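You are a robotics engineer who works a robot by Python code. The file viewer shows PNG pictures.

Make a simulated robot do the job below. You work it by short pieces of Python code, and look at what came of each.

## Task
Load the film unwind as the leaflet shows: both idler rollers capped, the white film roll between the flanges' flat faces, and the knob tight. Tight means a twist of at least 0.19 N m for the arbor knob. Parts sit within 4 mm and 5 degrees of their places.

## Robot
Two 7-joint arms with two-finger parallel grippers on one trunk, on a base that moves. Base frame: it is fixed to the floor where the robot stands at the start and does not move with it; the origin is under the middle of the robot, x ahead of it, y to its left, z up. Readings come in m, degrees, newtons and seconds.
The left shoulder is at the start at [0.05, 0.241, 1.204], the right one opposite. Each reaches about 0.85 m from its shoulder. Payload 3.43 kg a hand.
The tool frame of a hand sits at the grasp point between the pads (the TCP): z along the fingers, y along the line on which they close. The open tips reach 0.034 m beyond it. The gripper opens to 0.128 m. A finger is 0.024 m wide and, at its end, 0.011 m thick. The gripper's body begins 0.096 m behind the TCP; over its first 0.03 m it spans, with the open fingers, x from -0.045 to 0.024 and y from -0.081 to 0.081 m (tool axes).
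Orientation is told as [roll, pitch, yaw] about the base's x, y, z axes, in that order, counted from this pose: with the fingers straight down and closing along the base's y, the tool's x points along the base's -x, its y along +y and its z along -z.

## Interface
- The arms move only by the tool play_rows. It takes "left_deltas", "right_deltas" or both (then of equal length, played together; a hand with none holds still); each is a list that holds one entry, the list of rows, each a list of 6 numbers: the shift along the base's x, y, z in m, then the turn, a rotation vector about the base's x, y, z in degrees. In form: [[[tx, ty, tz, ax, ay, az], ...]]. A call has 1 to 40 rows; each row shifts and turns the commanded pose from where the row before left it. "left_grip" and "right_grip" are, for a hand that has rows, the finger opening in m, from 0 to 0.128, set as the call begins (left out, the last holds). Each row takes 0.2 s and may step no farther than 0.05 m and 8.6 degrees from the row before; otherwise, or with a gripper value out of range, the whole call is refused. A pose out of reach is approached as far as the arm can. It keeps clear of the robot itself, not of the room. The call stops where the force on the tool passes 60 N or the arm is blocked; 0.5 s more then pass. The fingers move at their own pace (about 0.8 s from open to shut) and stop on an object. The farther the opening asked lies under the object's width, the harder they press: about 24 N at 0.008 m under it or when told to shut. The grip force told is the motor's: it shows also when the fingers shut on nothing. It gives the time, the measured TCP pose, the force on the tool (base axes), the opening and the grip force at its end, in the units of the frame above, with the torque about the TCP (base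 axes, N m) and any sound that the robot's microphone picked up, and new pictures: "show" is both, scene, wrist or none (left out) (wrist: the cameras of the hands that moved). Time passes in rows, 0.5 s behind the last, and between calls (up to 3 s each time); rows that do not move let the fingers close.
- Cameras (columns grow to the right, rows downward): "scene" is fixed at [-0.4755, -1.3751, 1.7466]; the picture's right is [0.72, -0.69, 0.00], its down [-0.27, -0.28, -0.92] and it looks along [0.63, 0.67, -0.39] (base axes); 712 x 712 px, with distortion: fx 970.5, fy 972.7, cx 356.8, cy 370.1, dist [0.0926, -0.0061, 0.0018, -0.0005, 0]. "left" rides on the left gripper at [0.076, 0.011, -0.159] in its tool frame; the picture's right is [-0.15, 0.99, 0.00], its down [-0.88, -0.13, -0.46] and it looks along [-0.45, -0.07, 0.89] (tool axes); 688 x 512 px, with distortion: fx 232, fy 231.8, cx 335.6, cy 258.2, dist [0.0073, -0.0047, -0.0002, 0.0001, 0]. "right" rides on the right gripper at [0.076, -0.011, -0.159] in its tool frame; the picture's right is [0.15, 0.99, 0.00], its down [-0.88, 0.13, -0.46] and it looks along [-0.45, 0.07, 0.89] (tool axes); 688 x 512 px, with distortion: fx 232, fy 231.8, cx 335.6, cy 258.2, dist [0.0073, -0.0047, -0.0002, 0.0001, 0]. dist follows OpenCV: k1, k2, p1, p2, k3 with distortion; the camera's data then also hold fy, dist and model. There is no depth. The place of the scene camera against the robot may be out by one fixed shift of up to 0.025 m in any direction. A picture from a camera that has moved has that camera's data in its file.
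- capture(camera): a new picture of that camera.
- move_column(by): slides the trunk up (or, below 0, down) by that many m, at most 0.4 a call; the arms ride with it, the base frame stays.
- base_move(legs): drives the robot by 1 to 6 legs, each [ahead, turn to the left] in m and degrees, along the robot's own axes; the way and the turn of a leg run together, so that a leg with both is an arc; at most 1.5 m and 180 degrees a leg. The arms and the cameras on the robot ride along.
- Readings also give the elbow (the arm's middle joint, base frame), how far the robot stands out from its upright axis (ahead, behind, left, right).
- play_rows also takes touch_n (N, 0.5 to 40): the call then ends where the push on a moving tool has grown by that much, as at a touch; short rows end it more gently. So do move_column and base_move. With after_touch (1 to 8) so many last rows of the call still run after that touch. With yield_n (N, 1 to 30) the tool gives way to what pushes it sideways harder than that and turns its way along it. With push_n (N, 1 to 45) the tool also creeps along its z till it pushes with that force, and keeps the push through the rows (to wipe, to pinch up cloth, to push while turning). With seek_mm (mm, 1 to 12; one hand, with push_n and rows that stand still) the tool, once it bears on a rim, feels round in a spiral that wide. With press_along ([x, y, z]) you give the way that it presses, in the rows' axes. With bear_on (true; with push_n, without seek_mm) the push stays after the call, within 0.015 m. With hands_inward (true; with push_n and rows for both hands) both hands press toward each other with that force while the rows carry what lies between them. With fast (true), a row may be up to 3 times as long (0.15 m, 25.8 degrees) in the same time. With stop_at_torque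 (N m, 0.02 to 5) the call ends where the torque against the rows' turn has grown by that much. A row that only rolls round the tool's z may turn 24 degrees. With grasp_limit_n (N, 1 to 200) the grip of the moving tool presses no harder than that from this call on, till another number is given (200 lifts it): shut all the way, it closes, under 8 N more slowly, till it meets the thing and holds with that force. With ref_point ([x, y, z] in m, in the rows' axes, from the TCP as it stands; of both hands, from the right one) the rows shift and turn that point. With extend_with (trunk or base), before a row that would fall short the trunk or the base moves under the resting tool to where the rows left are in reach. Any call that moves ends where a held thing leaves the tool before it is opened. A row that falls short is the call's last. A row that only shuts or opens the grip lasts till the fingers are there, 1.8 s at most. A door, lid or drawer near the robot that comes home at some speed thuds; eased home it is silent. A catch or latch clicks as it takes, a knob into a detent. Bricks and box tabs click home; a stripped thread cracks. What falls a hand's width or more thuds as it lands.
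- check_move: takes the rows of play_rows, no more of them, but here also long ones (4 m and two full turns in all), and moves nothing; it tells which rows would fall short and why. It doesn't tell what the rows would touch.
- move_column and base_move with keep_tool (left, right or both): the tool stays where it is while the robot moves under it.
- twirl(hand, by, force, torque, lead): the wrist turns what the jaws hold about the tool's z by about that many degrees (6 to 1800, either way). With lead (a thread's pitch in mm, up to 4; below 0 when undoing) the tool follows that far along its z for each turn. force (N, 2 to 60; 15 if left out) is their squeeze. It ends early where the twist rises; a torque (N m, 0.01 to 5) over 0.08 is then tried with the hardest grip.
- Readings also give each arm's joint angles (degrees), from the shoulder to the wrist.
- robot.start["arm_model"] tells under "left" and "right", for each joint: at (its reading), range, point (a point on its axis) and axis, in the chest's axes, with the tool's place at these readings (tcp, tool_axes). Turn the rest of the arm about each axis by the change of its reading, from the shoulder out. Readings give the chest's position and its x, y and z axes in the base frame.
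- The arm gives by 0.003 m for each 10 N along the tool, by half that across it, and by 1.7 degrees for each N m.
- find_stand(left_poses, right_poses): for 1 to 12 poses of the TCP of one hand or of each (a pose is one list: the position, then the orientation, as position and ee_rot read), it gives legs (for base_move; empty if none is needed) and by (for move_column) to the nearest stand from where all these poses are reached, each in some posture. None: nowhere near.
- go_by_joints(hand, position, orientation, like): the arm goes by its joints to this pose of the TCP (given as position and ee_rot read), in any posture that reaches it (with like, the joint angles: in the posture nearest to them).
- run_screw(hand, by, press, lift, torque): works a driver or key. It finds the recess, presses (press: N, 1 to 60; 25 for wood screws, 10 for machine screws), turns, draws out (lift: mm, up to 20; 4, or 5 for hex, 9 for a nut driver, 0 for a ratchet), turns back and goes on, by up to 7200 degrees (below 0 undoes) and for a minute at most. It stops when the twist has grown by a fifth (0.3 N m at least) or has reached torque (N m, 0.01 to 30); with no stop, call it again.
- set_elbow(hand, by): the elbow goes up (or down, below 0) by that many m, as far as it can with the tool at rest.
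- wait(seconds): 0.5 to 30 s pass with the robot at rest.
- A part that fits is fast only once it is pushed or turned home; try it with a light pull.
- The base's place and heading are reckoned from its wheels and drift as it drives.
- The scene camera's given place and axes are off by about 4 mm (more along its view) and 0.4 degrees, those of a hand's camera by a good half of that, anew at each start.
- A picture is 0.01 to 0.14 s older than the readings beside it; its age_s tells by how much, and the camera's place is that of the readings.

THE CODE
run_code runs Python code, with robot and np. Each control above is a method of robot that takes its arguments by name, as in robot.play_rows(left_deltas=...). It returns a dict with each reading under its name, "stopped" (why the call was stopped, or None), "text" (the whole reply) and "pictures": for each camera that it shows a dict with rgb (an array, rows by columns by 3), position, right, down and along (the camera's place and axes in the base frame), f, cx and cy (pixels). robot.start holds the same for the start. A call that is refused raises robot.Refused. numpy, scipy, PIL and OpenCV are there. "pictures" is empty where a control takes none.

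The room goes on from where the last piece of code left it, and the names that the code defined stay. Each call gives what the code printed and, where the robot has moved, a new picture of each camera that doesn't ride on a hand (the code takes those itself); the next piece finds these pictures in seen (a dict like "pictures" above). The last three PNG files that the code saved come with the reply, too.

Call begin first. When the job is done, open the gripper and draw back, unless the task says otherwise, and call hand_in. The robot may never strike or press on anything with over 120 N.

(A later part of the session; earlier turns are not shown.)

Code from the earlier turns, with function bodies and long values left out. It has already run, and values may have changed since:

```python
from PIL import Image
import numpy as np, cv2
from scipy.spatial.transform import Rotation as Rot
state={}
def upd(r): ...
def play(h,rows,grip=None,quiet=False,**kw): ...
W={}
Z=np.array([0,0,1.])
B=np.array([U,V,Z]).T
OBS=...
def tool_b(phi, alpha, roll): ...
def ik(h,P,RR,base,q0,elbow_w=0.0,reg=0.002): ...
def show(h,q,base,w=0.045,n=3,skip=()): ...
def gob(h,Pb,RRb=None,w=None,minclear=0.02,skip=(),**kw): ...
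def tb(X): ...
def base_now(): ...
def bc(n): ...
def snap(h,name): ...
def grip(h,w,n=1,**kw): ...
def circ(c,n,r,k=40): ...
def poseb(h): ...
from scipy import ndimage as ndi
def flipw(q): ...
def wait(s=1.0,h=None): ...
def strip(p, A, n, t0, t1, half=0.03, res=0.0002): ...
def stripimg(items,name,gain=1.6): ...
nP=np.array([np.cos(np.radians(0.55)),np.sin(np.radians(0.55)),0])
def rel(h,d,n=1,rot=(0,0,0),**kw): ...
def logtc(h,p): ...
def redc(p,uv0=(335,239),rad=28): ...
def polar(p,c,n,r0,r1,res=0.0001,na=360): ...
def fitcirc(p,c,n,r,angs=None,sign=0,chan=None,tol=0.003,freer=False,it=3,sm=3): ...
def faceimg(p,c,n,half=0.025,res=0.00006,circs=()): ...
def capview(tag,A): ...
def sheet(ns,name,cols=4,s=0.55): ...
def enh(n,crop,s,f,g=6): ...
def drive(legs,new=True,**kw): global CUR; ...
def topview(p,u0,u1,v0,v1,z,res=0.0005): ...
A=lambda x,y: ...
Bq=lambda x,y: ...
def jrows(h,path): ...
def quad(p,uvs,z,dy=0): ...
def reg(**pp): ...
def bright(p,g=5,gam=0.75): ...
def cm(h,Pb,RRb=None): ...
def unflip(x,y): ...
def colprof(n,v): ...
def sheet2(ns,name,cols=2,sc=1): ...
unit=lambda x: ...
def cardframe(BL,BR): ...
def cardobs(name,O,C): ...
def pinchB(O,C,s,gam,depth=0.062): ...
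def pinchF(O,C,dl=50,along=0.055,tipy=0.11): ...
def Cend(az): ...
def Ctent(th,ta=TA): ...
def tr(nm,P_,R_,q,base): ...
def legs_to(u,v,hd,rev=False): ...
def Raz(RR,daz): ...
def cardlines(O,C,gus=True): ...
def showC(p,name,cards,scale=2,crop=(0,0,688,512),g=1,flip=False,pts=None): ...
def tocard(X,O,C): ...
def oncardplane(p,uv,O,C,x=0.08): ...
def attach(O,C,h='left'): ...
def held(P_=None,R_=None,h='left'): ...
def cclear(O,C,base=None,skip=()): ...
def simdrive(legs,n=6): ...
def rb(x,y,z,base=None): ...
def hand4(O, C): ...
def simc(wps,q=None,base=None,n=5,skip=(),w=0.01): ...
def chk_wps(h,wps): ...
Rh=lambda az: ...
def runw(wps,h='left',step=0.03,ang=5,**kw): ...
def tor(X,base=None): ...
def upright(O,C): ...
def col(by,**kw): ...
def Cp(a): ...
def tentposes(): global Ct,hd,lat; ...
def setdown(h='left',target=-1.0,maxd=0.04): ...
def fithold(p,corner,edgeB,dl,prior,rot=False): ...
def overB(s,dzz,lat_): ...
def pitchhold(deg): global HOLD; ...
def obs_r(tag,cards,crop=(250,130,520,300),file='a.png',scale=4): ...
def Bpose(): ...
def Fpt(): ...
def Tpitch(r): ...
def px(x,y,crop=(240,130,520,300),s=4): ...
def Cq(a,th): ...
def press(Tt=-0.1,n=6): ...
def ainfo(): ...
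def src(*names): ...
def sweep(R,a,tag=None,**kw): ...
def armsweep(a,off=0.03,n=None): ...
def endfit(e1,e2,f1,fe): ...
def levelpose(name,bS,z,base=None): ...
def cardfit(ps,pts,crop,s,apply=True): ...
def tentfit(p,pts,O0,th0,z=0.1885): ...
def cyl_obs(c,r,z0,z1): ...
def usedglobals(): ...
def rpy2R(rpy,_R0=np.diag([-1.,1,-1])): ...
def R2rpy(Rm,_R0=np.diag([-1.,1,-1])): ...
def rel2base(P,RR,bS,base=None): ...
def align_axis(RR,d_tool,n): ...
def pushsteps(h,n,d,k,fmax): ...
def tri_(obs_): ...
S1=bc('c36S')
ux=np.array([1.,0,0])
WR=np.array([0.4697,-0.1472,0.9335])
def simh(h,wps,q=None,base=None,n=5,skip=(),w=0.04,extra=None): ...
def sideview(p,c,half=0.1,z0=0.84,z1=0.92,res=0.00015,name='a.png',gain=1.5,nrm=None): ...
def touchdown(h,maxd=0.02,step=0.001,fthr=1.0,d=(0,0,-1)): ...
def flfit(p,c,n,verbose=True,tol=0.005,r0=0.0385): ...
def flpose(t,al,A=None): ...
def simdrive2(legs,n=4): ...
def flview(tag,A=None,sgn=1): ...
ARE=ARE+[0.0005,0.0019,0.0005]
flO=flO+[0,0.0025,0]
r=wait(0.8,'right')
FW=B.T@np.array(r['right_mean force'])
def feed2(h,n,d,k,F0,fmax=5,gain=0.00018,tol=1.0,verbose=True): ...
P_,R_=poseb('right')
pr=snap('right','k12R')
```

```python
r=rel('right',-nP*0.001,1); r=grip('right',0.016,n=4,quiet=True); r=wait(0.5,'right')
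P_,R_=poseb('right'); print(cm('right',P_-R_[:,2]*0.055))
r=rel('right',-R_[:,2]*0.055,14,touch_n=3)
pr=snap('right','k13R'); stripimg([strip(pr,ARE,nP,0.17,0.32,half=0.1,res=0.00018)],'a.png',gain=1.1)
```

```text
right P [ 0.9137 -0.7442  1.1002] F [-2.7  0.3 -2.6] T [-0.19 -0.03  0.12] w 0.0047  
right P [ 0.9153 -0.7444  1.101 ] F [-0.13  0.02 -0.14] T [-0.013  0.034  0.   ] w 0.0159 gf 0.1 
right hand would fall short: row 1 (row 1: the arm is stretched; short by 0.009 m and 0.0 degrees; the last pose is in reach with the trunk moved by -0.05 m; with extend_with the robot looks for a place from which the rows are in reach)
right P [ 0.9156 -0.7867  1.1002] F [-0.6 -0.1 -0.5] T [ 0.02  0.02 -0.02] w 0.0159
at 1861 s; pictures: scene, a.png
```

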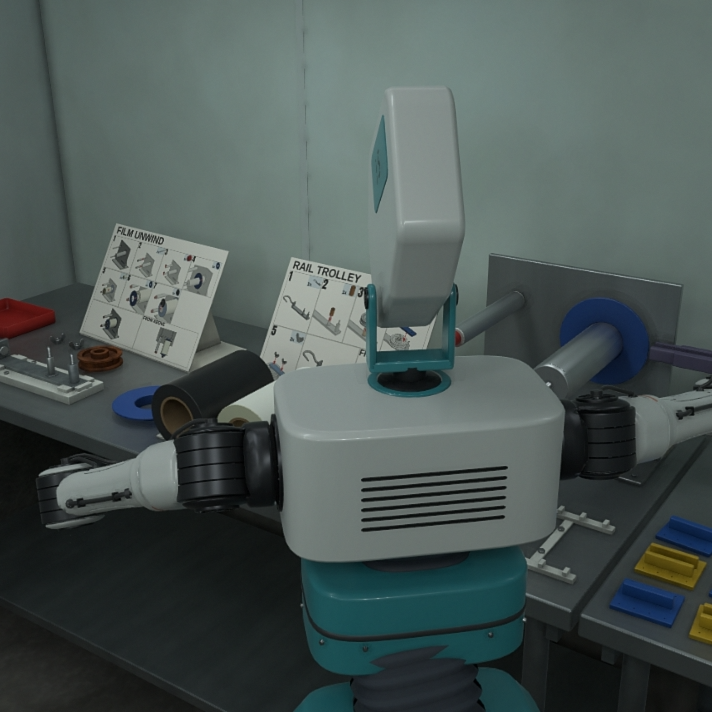

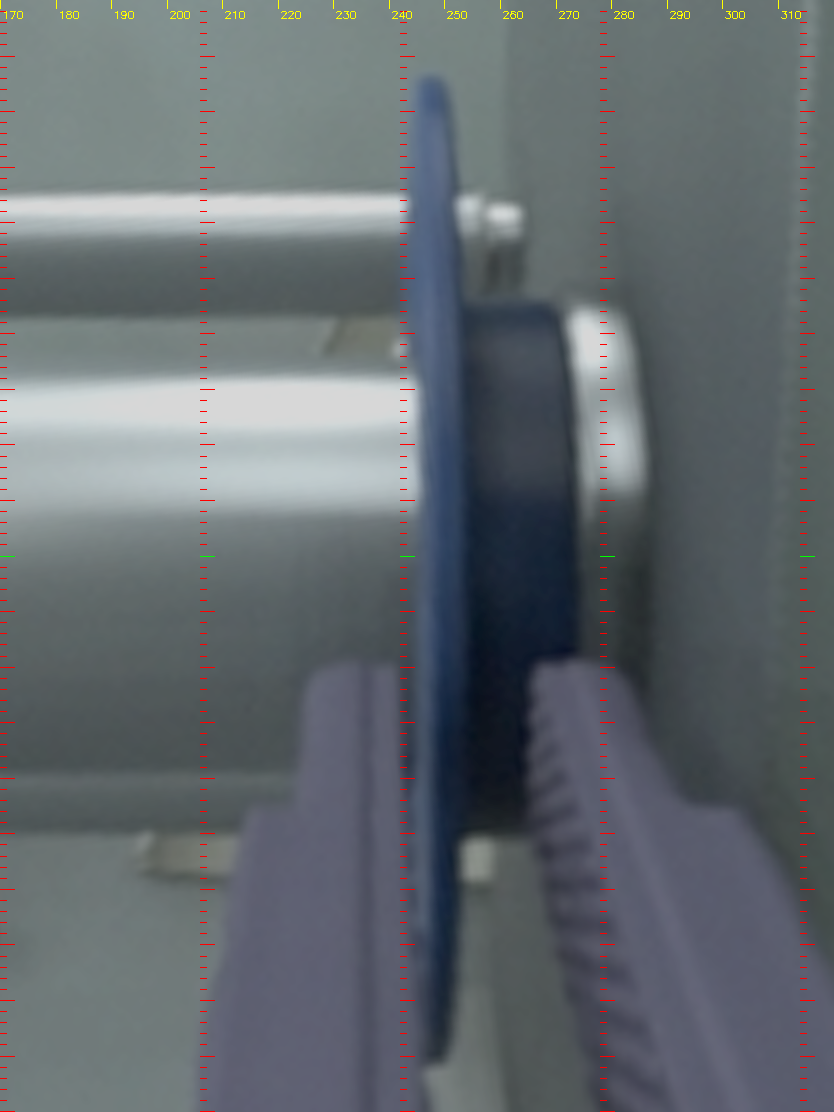

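```python
r=rel('right',-nP*0.04+[0,-0.006,0],10,touch_n=3)
r=rel('right',[-0.22,-0.03,0.0],10)
pr=snap('right','k14R'); pl=snap('left','k14L'); showC(pl,'a.png',[],scale=2,g=1.2)
OBS['flI']=lambda X,c_=ARE+nP*0.255: (lambda t,rr:np.minimum(np.maximum(rr-0.085,np.abs(t)-0.012),0)+np.hypot(np.maximum(rr-0.085,0),np.maximum(np.abs(t)-0.012,0)))((X-c_)@nP,np.linalg.norm((X-c_)-((X-c_)@nP)[...,None]*nP,axis=-1))
# roll's axis from the scene picture
def edgesy(p,A,n,t0,t1,half,ytop,ybot,res=0.0002):
    im,ts,ys,e2=strip(p,A,n,t0,t1,half=half,res=res); g=ndi.gaussian_filter(im.astype(float).mean(2),(1.5,6),order=(1,0)); out=[]
    for y0 in (ytop,ybot):
        m=np.abs(ys-y0)<0.005; yy=ys[m][np.argmax(np.abs(g[m]),0)]; k=np.polyfit(ts,yy,1); out.append(k)
    return out,e2
for nm,p_ in [('scene',S1),('g1R',bc('g1R'))]:
    k,e2=edgesy(p_,WR,ux,0.02,0.19,0.09,0.0705,-0.0705); print(nm,np.round(k,4),np.round(e2,2))
```

```text
right P [ 0.8746 -0.7946  1.0994] F [ 0.5 -1.1  0. ] T [ 0.03 -0.03  0.01] w 0.0159  
right P [ 0.6535 -0.8238  1.1002] F [ 1.  -0.5  0. ] T [-0.02 -0.02  0.02] w 0.0159  
scene [[ 0.0066  0.0707]
 [-0.0076 -0.0689]] [-0.   0.6  0.8]
g1R [[ 0.0086  0.0708]
 [-0.0005 -0.0725]] [-0.    0.47  0.88]
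at 1866 s; pictures: scene, a.png
```

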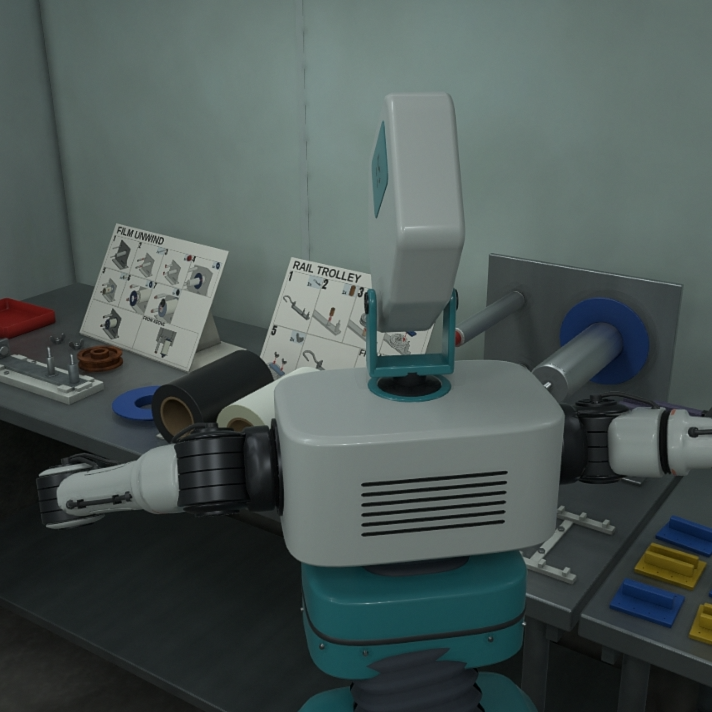

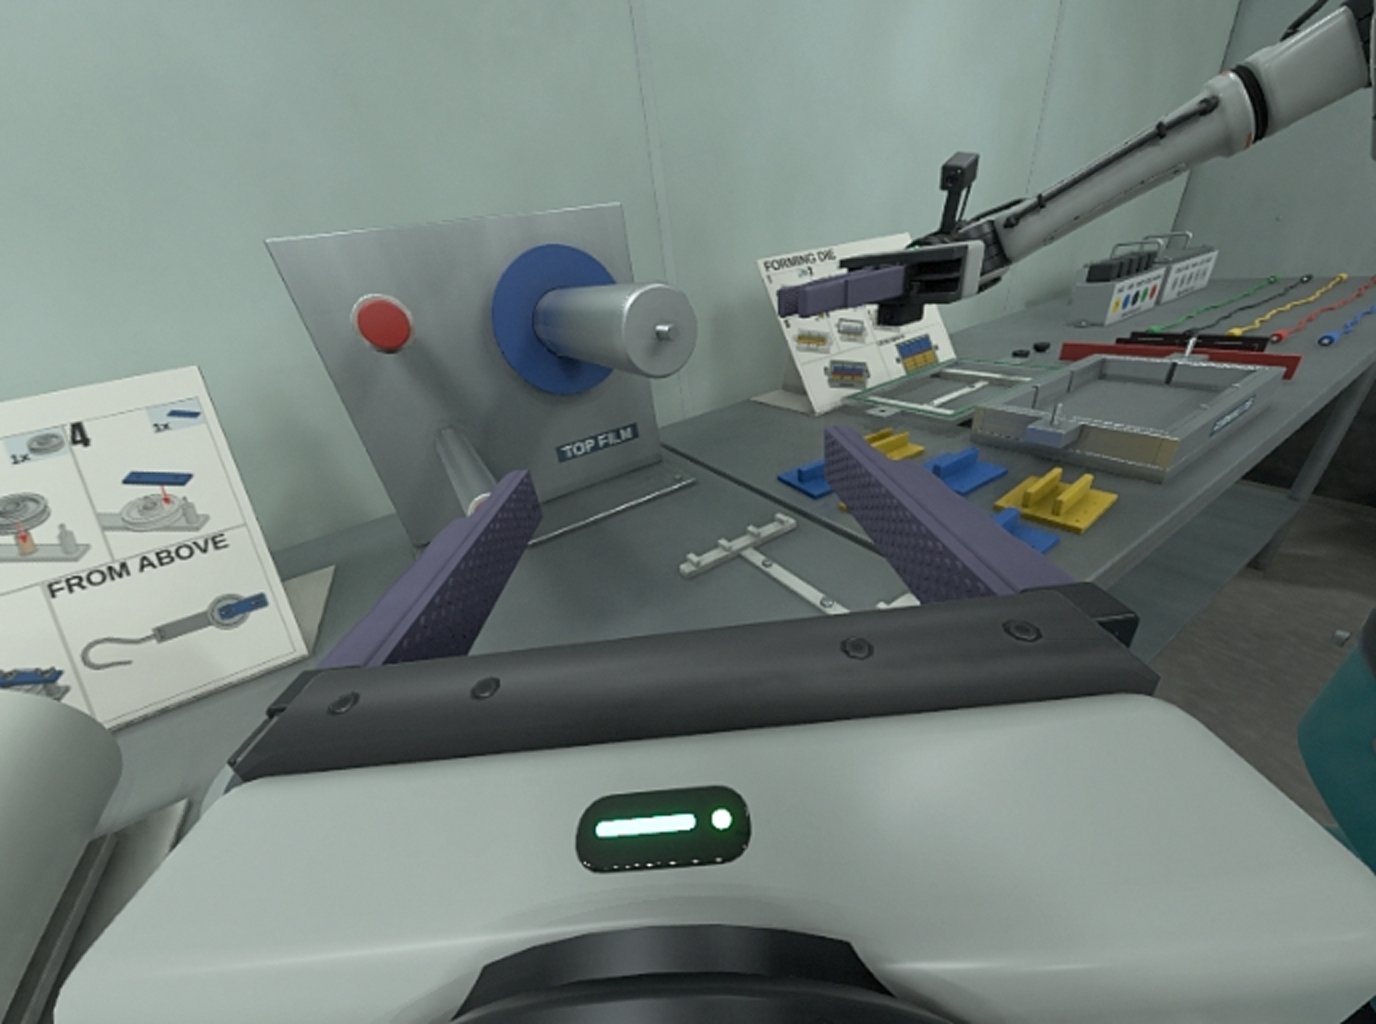

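```python
bW=(-0.13,-0.58,0.0,1.2); nR=unit([1,0.012,0])
def rollpose(C,n,depth,roll):   # C: centre of the near end face
    RR=tool_b(np.degrees(np.arctan2(n[1],n[0])),90,roll); return C+n*(depth-0.034)+Z*0.0535,RR
for roll in (90,-90):
    for q0 in ([20,40,-40,110,0,30,-100.],[20,40,-40,110,0,-30,-50.],[40,60,-80,110,0,-30,100.]):
        P_,RR=rollpose(WR,nR,-0.03,roll); q,e,a=ik('left',P_,RR,bW,np.array(q0)); print(roll,np.round(RR[:,0],1),np.round(q),round(e,4),round(a,1))
        if e<0.002:
            w=[rollpose(WR,nR,0.12,roll),rollpose(WR+[-0.07,0,0.17],nR,0.12,roll),rollpose(ARE-nP*0.27,nP,0.12,roll),rollpose(ARE-nP*0.12,nP,0.12,roll),(ARE-nP*0.012,rollpose(ARE,nP,0,roll)[1])]
            simh('left',w,q=q,base=bW,w=0.04,skip=('white','arbor'),n=3)
```

```text
90 [ 0. -1.  0.] [   4.   81.  -41.  111.  -62.  -42. -133.] 0.0 0.0
[ 0.556 -0.146  0.987] arm ('table', 0.055, 'body') load  e 0.0 [  32.   56.  -44.   81.  -60.  -19. -146.] elb [ 0.03 -0.09  1.05]
[ 0.486 -0.146  1.157] arm ('black', 0.088, 'box') load  e 0.0 [  59.   83.  -64.  110.  -12.  -27. -172.] elb [-0.03 -0.03  1.18]
[ 0.485 -0.664  1.156] arm ('pinU', 0.151, 'tip') load  e 0.0 [  90.   -2.  -98.   88.    0.  -91. -172.] elb [ 0.23 -0.37  1.2 ]
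[ 0.635 -0.662  1.156] arm ('pinU', 0.16, 'tip') load  e 0.0 [  88.  -13.  -98.   44.    1.  -57. -172.] elb [ 0.22 -0.43  1.19]
[ 0.657 -0.662  1.102] arm ('pinL', 0.158, 'finger') load  e 0.0 [  82.  -21. -102.   24.   -5.  -47. -165.] elb [ 0.2  -0.47  1.16]
90 [ 0. -1.  0.] [  13.   83.  -51.  111.  -62.  -44. -132.] 0.0 0.0
[ 0.556 -0.146  0.987] arm ('table', 0.055, 'body') load  e 0.0 [  36.   58.  -51.   81.  -61.  -21. -142.] elb [ 0.04 -0.09  1.06]
[ 0.486 -0.146  1.157] arm ('black', 0.088, 'box') load  e 0.0 [  59.   83.  -64.  110.  -12.  -27. -172.] elb [-0.03 -0.03  1.18]
[ 0.485 -0.664  1.156] arm ('pinU', 0.151, 'tip') load  e 0.0 [  90.   -2.  -98.   88.    0.  -91. -172.] elb [ 0.23 -0.37  1.2 ]
[ 0.635 -0.662  1.156] arm ('pinU', 0.16, 'tip') load  e 0.0 [  88.  -13.  -98.   44.    1.  -57. -172.] elb [ 0.22 -0.43  1.19]
[ 0.657 -0.662  1.102] arm ('pinL', 0.158, 'finger') load  e 0.0 [  82.  -21. -102.   24.   -5.  -47. -165.] elb [ 0.2  -0.47  1.16]
90 [ 0. -1.  0.] [-16.  38.  13. 111.  11.  -9. 118.] 0.0 0.0
[ 0.556 -0.146  0.987] arm ('table', 0.055, 'body') load  e 0.0 [ 19.  38. -10.  81.  13.  -6. 116.] elb [ 0.02 -0.15  0.97]
[ 0.486 -0.146  1.157] arm ('black', 0.088, 'box') load  e 0.0 [ 14.  55.   1. 110.  25. -31. 123.] elb [-0.02 -0.08  1.04]
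[ 0.485 -0.664  1.156] arm ('pinU', 0.151, 'tip') load  e 0.0 [ 42. -17. -48.  88. -48. -69. 141.] elb [ 0.12 -0.45  0.99]
[ 0.635 -0.662  1.156] arm ('pinU', 0.16, 'tip') load  e 0.0 [ 65. -22. -39.  44. -47. -47. 159.] elb [ 0.18 -0.47  1.09]
[ 0.657 -0.662  1.102] arm ('pinL', 0.156, 'tip') load  e 0.0037 [ 66. -23. -41.  30. -55. -40. 172.] elb [ 0.18 -0.47  1.1 ]
-90 [-0.  1.  0.] [-16.  36.  14. 111.  22.  -9. -74.] 0.0 0.0
[ 0.556 -0.146  0.987] arm ('black', 0.053, 'cam') load  e 0.0 [ 19.  37.  -8.  81.  24.  -7. -76.] elb [ 0.02 -0.16  0.97]
[ 0.486 -0.146  1.157] arm ('black', 0.089, 'body') load  e 0.0 [ 15.  49.   6. 110.  30. -34. -69.] elb [-0.01 -0.1   1.01]
[ 0.485 -0.664  1.156] arm ('pinU', 0.151, 'tip') load  e 0.0 [ 38. -21. -44.  88. -52. -65. -43.] elb [ 0.11 -0.46  0.99]
[ 0.635 -0.662  1.156] arm ('pinU', 0.16, 'tip') load  e 0.0 [ 63. -23. -36.  44. -50. -46. -23.] elb [ 0.18 -0.47  1.09]
[ 0.657 -0.662  1.102] arm ('pinL', 0.158, 'finger') load  e 0.0 [ 71. -23. -56.  24. -46. -42.   1.] elb [ 0.19 -0.48  1.12]
-90 [-0.  1.  0.] [-17.  40.  11. 111.  -1.  -9. -48.] 0.0 0.0
[ 0.556 -0.146  0.987] arm ('black', 0.053, 'cam') load  e 0.0 [ 19.  39. -12.  81.   1.  -6. -50.] elb [ 0.02 -0.15  0.98]
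[ 0.486 -0.146  1.157] arm ('black', 0.089, 'body') load  e 0.0 [ 15.  63.  -4. 110.  18. -29. -43.] elb [-0.02 -0.06  1.07]
[ 0.485 -0.664  1.156] arm ('pinU', 0.151, 'tip') load  e 0.0 [ 46. -14. -52.  88. -44. -73. -35.] elb [ 0.14 -0.43  1.  ]
[ 0.635 -0.662  1.156] arm ('pinU', 0.16, 'tip') load  e 0.0 [ 66. -20. -45.  44. -43. -49. -19.] elb [ 0.19 -0.46  1.1 ]
[ 0.657 -0.662  1.102] arm ('pinL', 0.158, 'finger') load  e 0.0 [ 71. -23. -56.  24. -45. -42.   1.] elb [ 0.19 -0.48  1.12]
-90 [-0.  1.  0.] [ 41.  84. -81. 111. -61. -47.  51.] 0.0 0.0
[ 0.556 -0.146  0.987] arm ('black', 0.053, 'cam') load  e 0.0 [ 53.  62. -77.  81. -60. -30.  50.] elb [ 0.05 -0.07  1.11]
[ 0.486 -0.146  1.157] arm ('black', 0.089, 'body') load  e 0.0 [ 72.  83. -78. 110. -15. -28.  12.] elb [-0.03 -0.03  1.19]
[ 0.485 -0.664  1.156] arm ('pinU', 0.151, 'tip') load  e 0.0 [ 78.  -2. -85.  88. -12. -89.  -5.] elb [ 0.22 -0.37  1.14]
[ 0.635 -0.662  1.156] arm ('pinU', 0.16, 'tip') load  e 0.0 [ 82. -13. -84.  44. -11. -57.   0.] elb [ 0.22 -0.43  1.16]
[ 0.657 -0.662  1.102] arm ('pinL', 0.158, 'finger') load  e 0.0 [ 78. -21. -87.  24. -18. -46.  10.] elb [ 0.2  -0.47  1.14]
at 1866 s; pictures: none, as the robot has not moved
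```

```python
bW=(-0.10,-0.726,0.0,1.2)
P_,RR=rollpose(WR,nR,-0.03,-90); qW,e,a=ik('left',P_,RR,bW,np.array([30,70,-50,90,-40,-30,0.])); print(np.round(qW),e)
w=[rollpose(WR,nR,0.12,-90),rollpose(WR+[-0.07,0,0.17],nR,0.12,-90),rollpose(ARE-nP*0.27,nP,0.12,-90),rollpose(ARE-nP*0.12,nP,0.12,-90),(ARE-nP*0.012,rollpose(ARE,nP,0,-90)[1])]
simh('left',w,q=qW,base=bW,w=0.04,skip=('white','arbor'),n=3)
PRo,RRo=np.array([0.54,-0.88,1.10]),tool_b(62,88,0)
q,e,a=ik('right',PRo,RRo,bW,np.array(state['right_joint angles'])); print(e); show('right',q,bW,0.128)
LOAD={'left':None,'right':None}; b=base_now(); L=[[0,float(-b[2])],[-0.233,0]]; simdrive2(L,3)
```

```text
[ 17.  93. -63.  92. -88. -46.  90.] 1.3316578956064818e-05
[ 0.556 -0.146  0.987] arm ('black', 0.053, 'cam') load  e 0.0 [  44.   67.  -64.   62. -114.  -24.  106.] elb [ 0.05 -0.21  1.11]
[ 0.486 -0.146  1.157] arm ('black', 0.089, 'body') load  e 0.0 [ 46.  94. -56.  92. -90. -11.  92.] elb [-0.04 -0.17  1.21]
[ 0.485 -0.664  1.156] arm ('pinU', 0.151, 'tip') load  e 0.0 [ 67.  24. -75. 117. -16. -89. -14.] elb [ 0.22 -0.37  1.09]
[ 0.635 -0.662  1.156] arm ('pinU', 0.16, 'tip') load  e 0.0 [ 73.  17. -73.  82. -14. -62. -10.] elb [ 0.24 -0.41  1.12]
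[ 0.657 -0.662  1.102] arm ('pinL', 0.158, 'finger') load  e 0.0 [ 69.  14. -75.  73. -20. -56.  -3.] elb [ 0.24 -0.43  1.1 ]
8.52313089594519e-06
   [  85.   51.  -99.   77.   14.   38. -109.] elb [ 0.1576 -1.1972  1.1774] [('arbor', 0.185, 'tip'), ('table', 0.196, 'wrist'), ('flI', 0.322, 'tip')]
[ 0.13 -0.73 29.21]  | l arbor 0.11 tip | r table 0.19 wrist
[ 0.13 -0.73 14.61]  | l arbor 0.08 tip | r table 0.19 wrist
[ 0.13 -0.73  0.  ]  | l white 0.09 elbow | r table 0.20 box
[ 0.05 -0.73  0.  ]  | l white 0.14 elbow | r table 0.22 box
[-0.02 -0.73  0.  ]  | l table 0.19 box | r table 0.26 body
[-0.1  -0.73  0.  ]  | l table 0.22 body | r table 0.31 body
at 1866 s; pictures: none, as the robot has not moved
```

```python
r=drive(L); b=base_now()
Ppre,RW=rollpose(WR,nR,-0.04,-90)
P_,R_=poseb('left'); rv=Rot.from_matrix(RW@R_.T).as_rotvec(); print(np.degrees(rv))
w=[(np.array([0.36,-0.52,1.10]),Rot.from_rotvec(rv*0.4).as_matrix()@R_),(np.array([0.38,-0.30,1.05]),Rot.from_rotvec(rv*0.8).as_matrix()@R_),(Ppre,RW)]
q=simh('left',w,w=0.05); chk_wps('left',w)
simh('left',[rollpose(WR,nR,0.12,-90),rollpose(WR+[-0.05,0,0.17],nR,0.12,-90),rollpose(ARE-nP*0.27,nP,0.12,-90),rollpose(ARE-nP*0.12,nP,0.12,-90)],q=q,w=0.04,skip=('white','arbor'))
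```

```text
stand 91 [-0.1021 -0.7239 -0.1912  1.1934] None  [0.439, 0.28, 0.499, 0.66]
[-77.6087  55.6658  59.7488]
[ 0.36 -0.52  1.1 ] arm ('table', 0.178, 'body') load  e 0.0 [ -12.   65.   -6.  125.   20.   19. -105.] elb [-0.06 -0.2   1.06]
[ 0.38 -0.3   1.05] arm ('white', 0.107, 'tip') load  e 0.0 [-39.  55.  24. 115.  39.  15. -88.] elb [-0.14 -0.22  1.05]
[ 0.396 -0.148  0.987] arm ('white', -0.003, 'tip') load  e 0.0 [-40.  63.  24.  94.  48.  18. -71.] elb [-0.12 -0.2   1.08]
every row is in reach
[ 0.556 -0.146  0.987] arm ('black', 0.053, 'cam') load  e 0.0 [ 27.  62. -33.  63.  33.  16. -56.] elb [ 0.04 -0.22  1.06]
[ 0.506 -0.146  1.157] arm ('black', 0.077, 'cam') load  e 0.0 [  1.  84.  -1.  89.  45.   1. -51.] elb [-0.03 -0.17  1.16]
[ 0.485 -0.664  1.156] arm ('pinU', 0.143, 'tip') load  e 0.0 [ 37.   5. -43. 117. -32. -74. -48.] elb [ 0.15 -0.47  0.95]
[ 0.635 -0.662  1.156] arm ('pinU', 0.16, 'tip') load  e 0.0 [ 52.   1. -37.  82. -28. -53. -41.] elb [ 0.2  -0.49  1.01]
at 1870 s; pictures: scene
```

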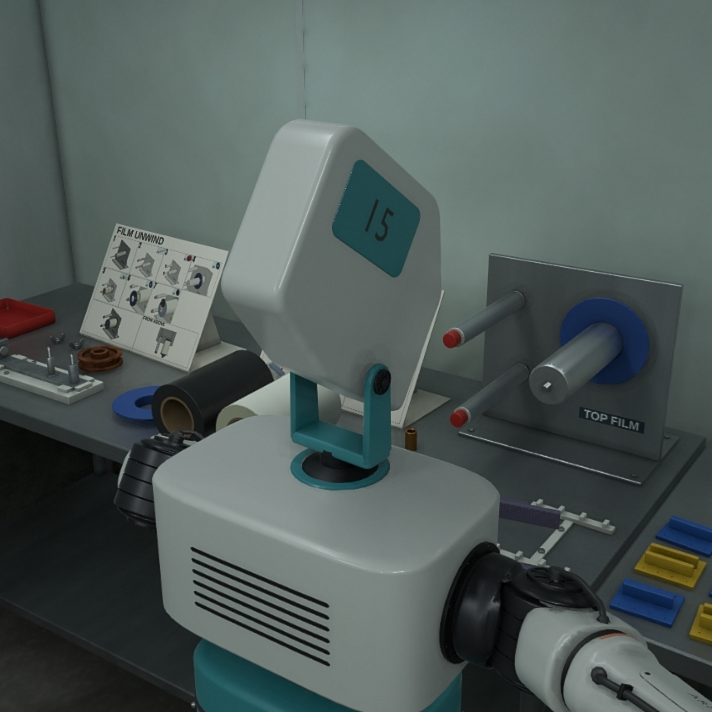

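```python
print(base_now(), CUR)
Ppre,RW=rollpose(WR,nR,-0.06,-90)
w2=[w[0],w[1],(Ppre,RW)]
for x in w2: print(np.round(x[0],3)); 
simh('left',w2,w=0.05)
```

```text
(-0.10211296302411442, -0.7238629400966899, -0.19116177494707576, 1.1934) 91
[ 0.36 -0.52  1.1 ]
[ 0.38 -0.3   1.05]
[ 0.376 -0.148  0.987]
[ 0.36 -0.52  1.1 ] arm ('table', 0.178, 'body') load  e 0.0 [ -12.   65.   -6.  125.   20.   19. -105.] elb [-0.06 -0.2   1.06]
[ 0.38 -0.3   1.05] arm ('white', 0.107, 'tip') load  e 0.0 [-39.  55.  24. 115.  39.  15. -88.] elb [-0.14 -0.22  1.05]
[ 0.376 -0.148  0.987] arm ('white', 0.016, 'tip') load  e 0.0 [-47.  62.  29.  97.  47.  19. -71.] elb [-0.14 -0.21  1.09]
at 1870 s; pictures: none, as the robot has not moved
```

```python
grip('left',0.05)
runw(w2,h='left')
wait(1,'left')
p=snap('left','wr0')
pts=np.vstack([circ(WR,nR,0.07,48),circ(WR,nR,0.0385,36)])
showC(p,'a.png',[],scale=2,pts=pts)
c1,r1,s1=fitcirc(p,WR,nR,0.0385,tol=0.006); c2,r2,s2=fitcirc(p,WR,nR,0.07,tol=0.005); print(c1,r1,s1,c2,r2,s2)
```

```text
left p [0.4114, -0.7167, 1.0687] rot [6.3, 87.8, 124.4] F [0.7, -0.6, 0.4] T [0.01, 0.04, 0.03] w 0.0506 gf 0.0 J [57.6, 43.0, -83.1, 131.7, -2.6, -13.8, -115.2]
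  | left joints allow a turn about the tool's z of: [150.0, -310.0] | stops so far: 2
   [ -12.   63.   -6.  124.   15.   19. -101.] elb [-0.0603 -0.2105  1.0561] [('table', 0.177, 'body'), ('knob', 0.205, 'body')]
   [-37.  53.  23. 114.  34.  16. -84.] elb [-0.1435 -0.2317  1.0471] [('white', 0.107, 'tip'), ('knob', 0.133, 'tip')]
   [-45.  61.  28.  95.  42.  20. -67.] elb [-0.1383 -0.209   1.0874] [('white', 0.018, 'tip'), ('black', 0.106, 'tip')]
left P [ 0.3733 -0.1466  0.9881] F [0.29 0.01 0.07] T [-0.002 -0.01  -0.05 ] w 0.0506 gf 0.1 
[ 0.4697 -0.1433  0.9375] 0.0385 0.000604267658281747 [ 0.4697 -0.1433  0.9353] 0.07 0.0008849522078478984
at 1879 s; pictures: scene, a.png
```

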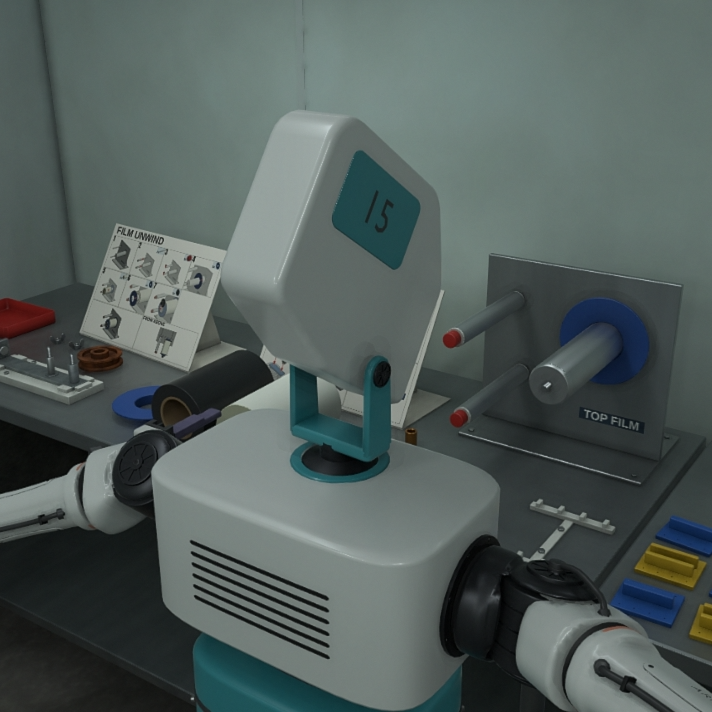

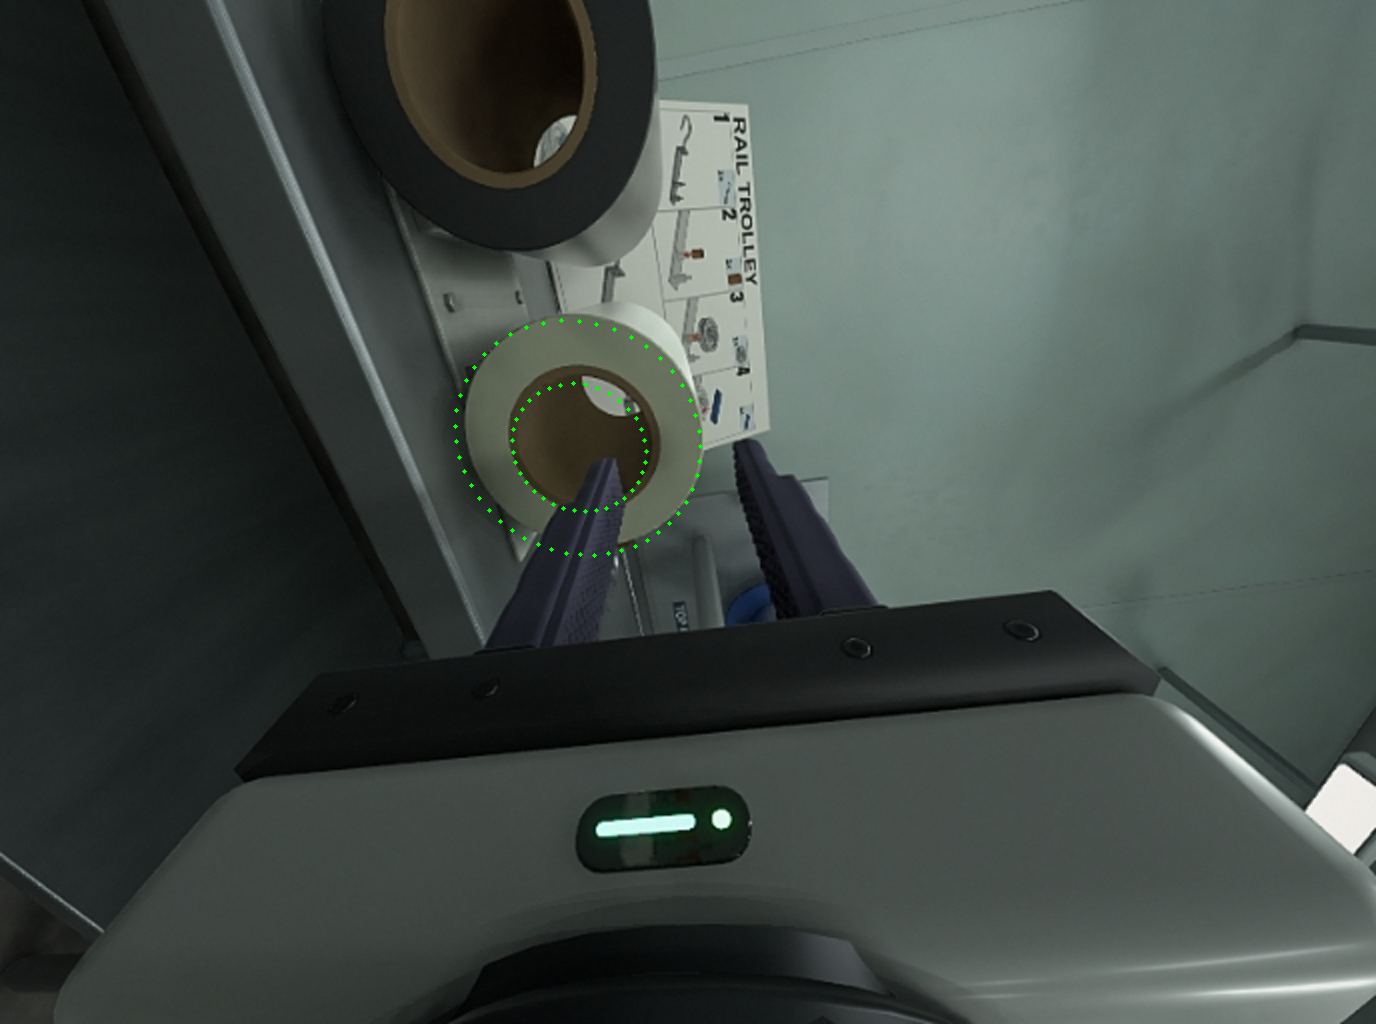

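```python
def rollfit(p,c,n):
    out=[]
    for r,tol,angs in((0.069,0.004,None),(0.0435,0.003,None)):
        c_,r_,s_=fitcirc(p,c,n,r,tol=tol,freer=True,it=4); out.append((c_,r_)); print(np.round(c_,4),round(r_,4),round(s_,5))
    return out
c0=np.array([0.4697,-0.1425,0.936])
rollfit(p,c0,nR)
im0=faceimg(p,c0,nR,half=0.085,res=0.00025,circs=[(c0,0.07),(c0,0.0385)])
rel('left',(0.03,0.004,0),3)
wait(1,'left')
p1=snap('left','wr1'); rollfit(p1,c0,nR)
im1=faceimg(p1,c0,nR,half=0.085,res=0.00025,circs=[(c0,0.07),(c0,0.0385)])
Image.fromarray(np.hstack([im0,im1])).save('a.png')
```

```text
[ 0.4697 -0.1432  0.938 ] 0.0678 0.00044
[ 0.4697 -0.143   0.9377] 0.0434 0.00027
left P [ 0.4033 -0.142   0.9879] F [ 0.2 -1.2 -0.7] T [0.03 0.03 0.02] w 0.0506  
left P [ 0.4033 -0.1422  0.9877] F [ 0.02 -0.09 -0.07] T [-0.036 -0.023  0.   ] w 0.0506 gf 0.1 
[ 0.4697 -0.1424  0.9379] 0.0676 0.00042
[ 0.4697 -0.1421  0.9378] 0.0433 0.00022
at 1881 s; pictures: scene, a.png
```

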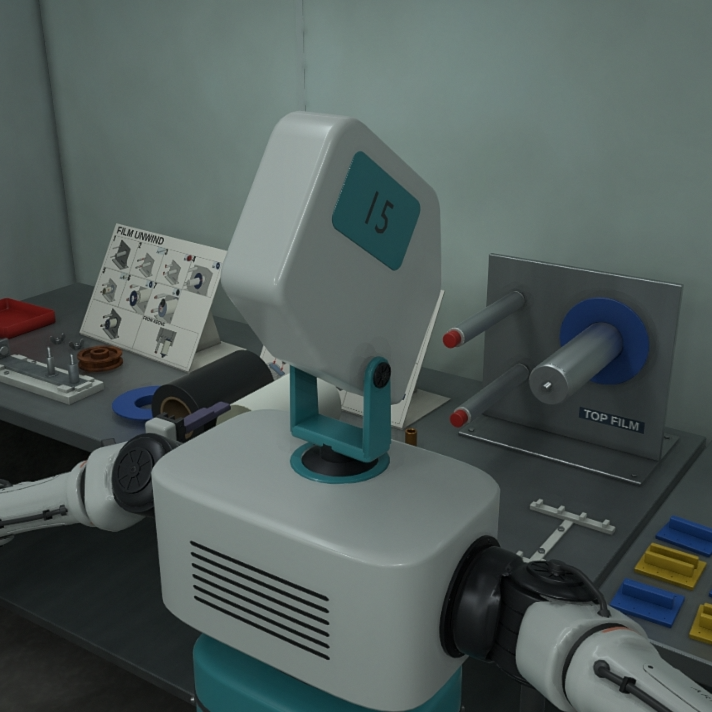

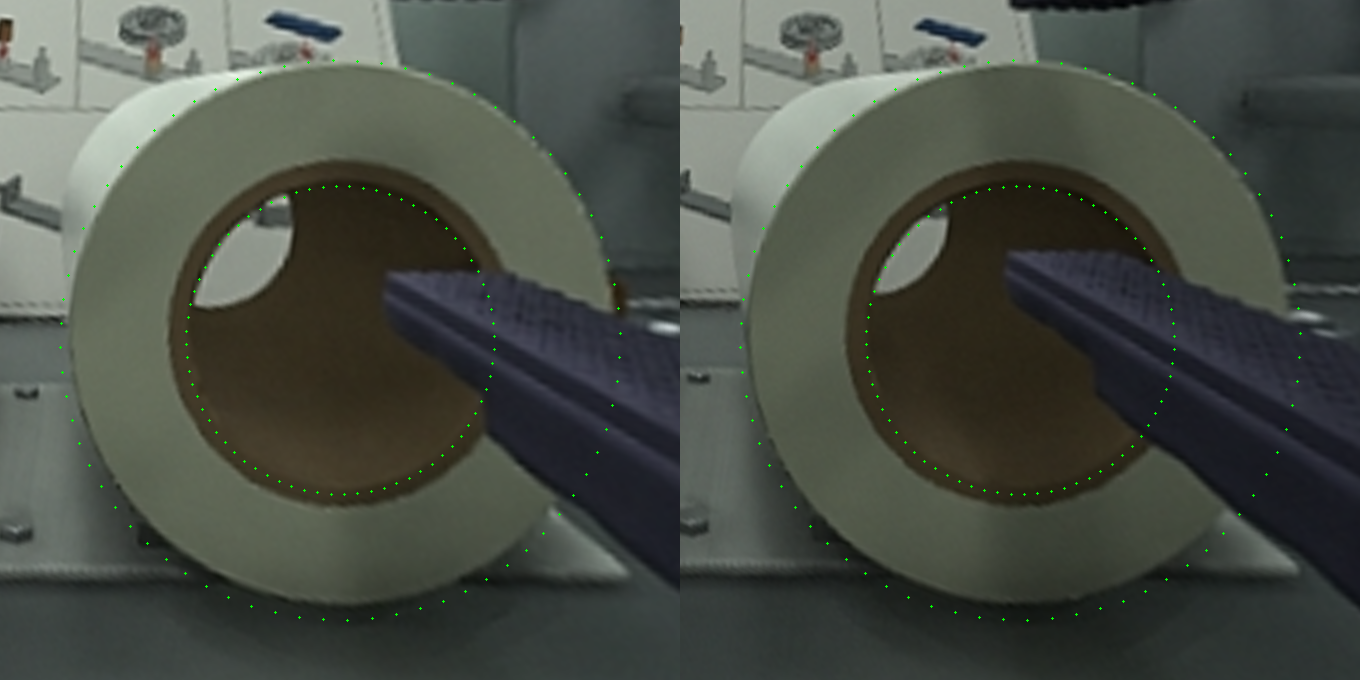

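```python
rel('left',(0,-0.06,0.0),4)
wait(1,'left')
p2=snap('left','wr2'); o2=rollfit(p2,c0,nR)
o0=rollfit(p,c0,nR); o1=rollfit(p1,c0,nR)
def triang(items):
    A=np.zeros((3,3)); b=np.zeros(3)
    for pp,c in items:
        o=np.array(pp['position']); d=unit(c-o); M=np.eye(3)-np.outer(d,d); A+=M; b+=M@o
    return np.linalg.solve(A,b)
for k in (0,1):
    c=triang([(p,o0[k][0]),(p1,o1[k][0]),(p2,o2[k][0])]); print(c, [o[k][1]*(c[0]-pp['position'][0])/(0.4697-pp['position'][0]) for pp,o in((p,o0),(p1,o1),(p2,o2))])
im2=faceimg(p2,c0,nR,half=0.085,res=0.00025,circs=[(c0,0.0385),(c0+nR*0.22,0.0385)])
Image.fromarray(im2).save('a.png')
```

```text
left P [ 0.405  -0.2036  0.9881] F [ 0.4 -0.6 -0.3] T [-0.01 -0.04  0.01] w 0.0506  
left P [ 0.405  -0.2033  0.9879] F [ 0.12  0.03 -0.04] T [0.036 0.023 0.01 ] w 0.0506 gf 0.0 
[ 0.4697 -0.1441  0.9379] 0.0674 0.00038
[ 0.4697 -0.1441  0.9379] 0.0433 9e-05
[ 0.4697 -0.1432  0.938 ] 0.0678 0.00044
[ 0.4697 -0.143   0.9377] 0.0434 0.00027
[ 0.4697 -0.1424  0.9379] 0.0676 0.00042
[ 0.4697 -0.1421  0.9378] 0.0433 0.00022
[ 0.4754 -0.1445  0.9365] [np.float64(0.06932246832038312), np.float64(0.06927982438149567), np.float64(0.06912166103808953)]
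[ 0.4766 -0.1446  0.936 ] [np.float64(0.04458451528135876), np.float64(0.044574849364251934), np.float64(0.044651591151237416)]
at 1883 s; pictures: scene, a.png
```

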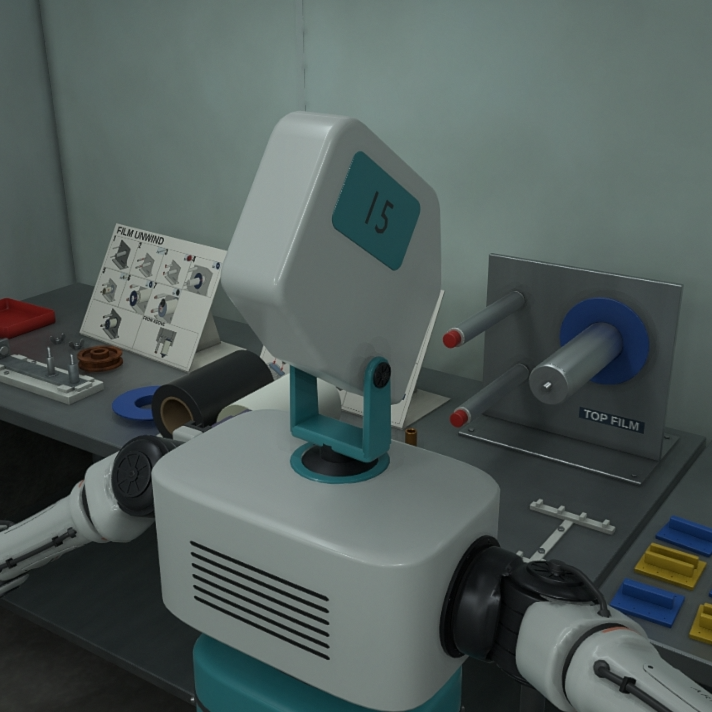

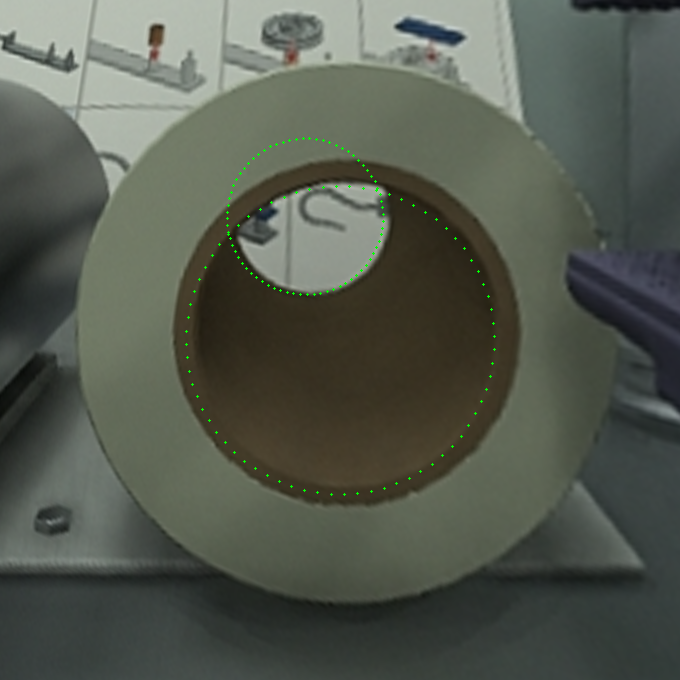

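```python
WR=np.array([0.476,-0.1446,0.936])
for pp in (p2,):
    for angs in ([(200,340)],[(20,160)]):
        print(angs,fitcirc(pp,WR+nR*0.22,nR,0.0385,angs=angs,tol=0.006))
print(fitcirc(p2,WR,nR,0.0385,tol=0.002,freer=True))
```

```text
[(200, 340)] (array([ 0.696 , -0.1434,  0.9354]), 0.0385, 0.0001698555503499088)
[(20, 160)] (array([ 0.696 , -0.1458,  0.9278]), 0.0385, 0.0012636991726360496)
(array([ 0.476 , -0.1445,  0.9358]), np.float64(0.03932489659655239), 0.00039267341597904213)
at 1883 s; pictures: none, as the robot has not moved
```

```python
nR=unit(np.array([1,0.0055,0]))
Ppre,RW=rollpose(WR,nR,-0.02,-90)
gob('left',Ppre-nR*0.02,RW,skip=('white',),minclear=0.015,quiet=True)
gob('left',Ppre,RW,skip=('white',),minclear=0.015,quiet=True)
wait(0.7,'left')
Pn,Rn=poseb('left'); print('err',np.round((Pn-Ppre)*1000,1),np.round(np.degrees(Rot.from_matrix(Rn@RW.T).as_rotvec()),2))
r=rel('left',nR*0.08,8,touch_n=4)
wait(0.7,'left')
p=snap('left','wr3'); showC(p,'a.png',[],scale=2,pts=np.vstack([circ(WR,nR,0.0692,48),circ(WR,nR,0.0385,36)]))
```

```text
plan: worst (0.093, 'black', 'tip', 1.0) err 0.0 0.0   [-37.  64.  21.  91.  45.  19. -68.] elb [-0.1128 -0.203   1.0867] [('black', 0.093, 'tip'), ('table', 0.129, 'body'), ('knob', 0.152, 'tip')]
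   [-38.  65.  21.  92.  48.  19. -70.] elb [-0.1118 -0.2006  1.0917] [('black', 0.092, 'tip'), ('table', 0.13, 'body'), ('knob', 0.155, 'tip')]
plan: worst (0.087, 'black', 'tip', 1.0) err 0.0 0.0   [-30.  67.  14.  89.  49.  19. -71.] elb [-0.0932 -0.1986  1.0881] [('black', 0.087, 'tip'), ('table', 0.112, 'body'), ('knob', 0.147, 'tip')]
   [-30.  67.  14.  89.  48.  19. -70.] elb [-0.0935 -0.1987  1.088 ] [('black', 0.088, 'tip'), ('table', 0.112, 'body'), ('knob', 0.146, 'tip')]
left P [ 0.4232 -0.1427  0.9871] F [ 0.26 -0.12 -0.01] T [-0.024 -0.015  0.05 ] w 0.0506 gf 0.1 
err [ 1.2  2.2 -2.4] [ 0.1   0.1  -0.19]
left P [ 0.5012 -0.1441  0.987 ] F [-0.1  0.  -0.1] T [-0.01  0.02  0.03] w 0.0506  
left P [ 0.5014 -0.1441  0.987 ] F [ 0.06 -0.43 -0.05] T [ 0.006 -0.022  0.02 ] w 0.0506 gf 0.0
at 1890 s; pictures: scene, a.png
```

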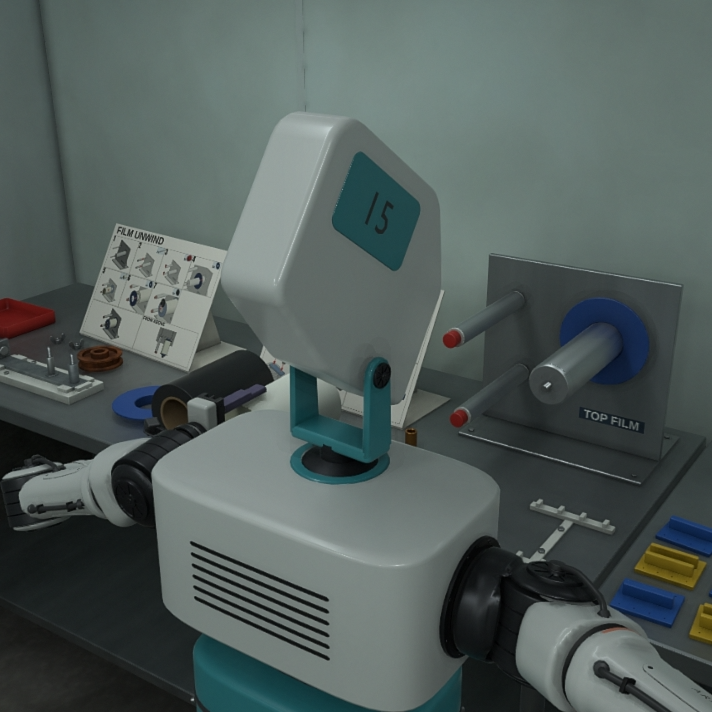

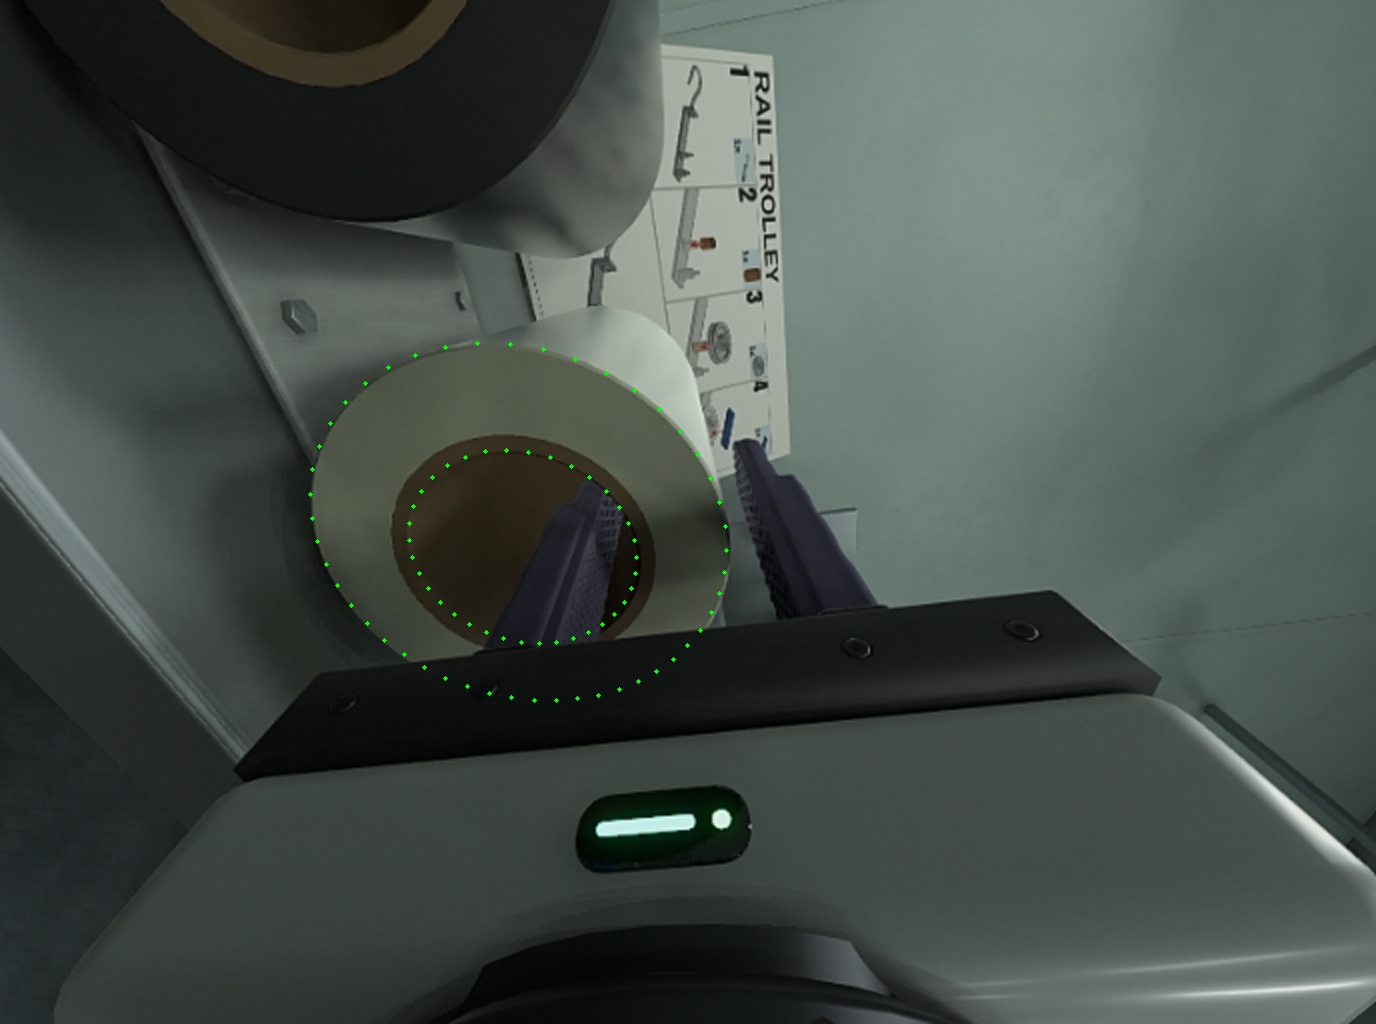

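```python
rel('left',(0,0,0.0015),1)
r=rel('left',nR*0.04,8,touch_n=3)
if not r.get('stopped'): r=rel('left',nR*0.021,7,touch_n=3)
wait(0.7,'left')
p=snap('left','wr4'); showC(p,'a.png',[],scale=2,pts=np.vstack([circ(WR,nR,0.0692,48),circ(WR,nR,0.0385,36)]))
```

```text
left P [ 0.5006 -0.1451  0.989 ] F [ 0.6  1.  -0.4] T [0.01 0.02 0.  ] w 0.0506  
left P [ 0.5411 -0.1444  0.9895] F [ 0.   0.1 -0.8] T [ 0.01 -0.02  0.  ] w 0.0506  
left P [ 0.5631 -0.1449  0.9893] F [ 0.9 -0.3  0. ] T [-0.01  0.02 -0.01] w 0.0506  
left P [ 0.5629 -0.1446  0.9892] F [-0.35  0.1  -0.03] T [-0.02   0.004  0.   ] w 0.0506 gf 0.2
at 1895 s; pictures: scene, a.png
```

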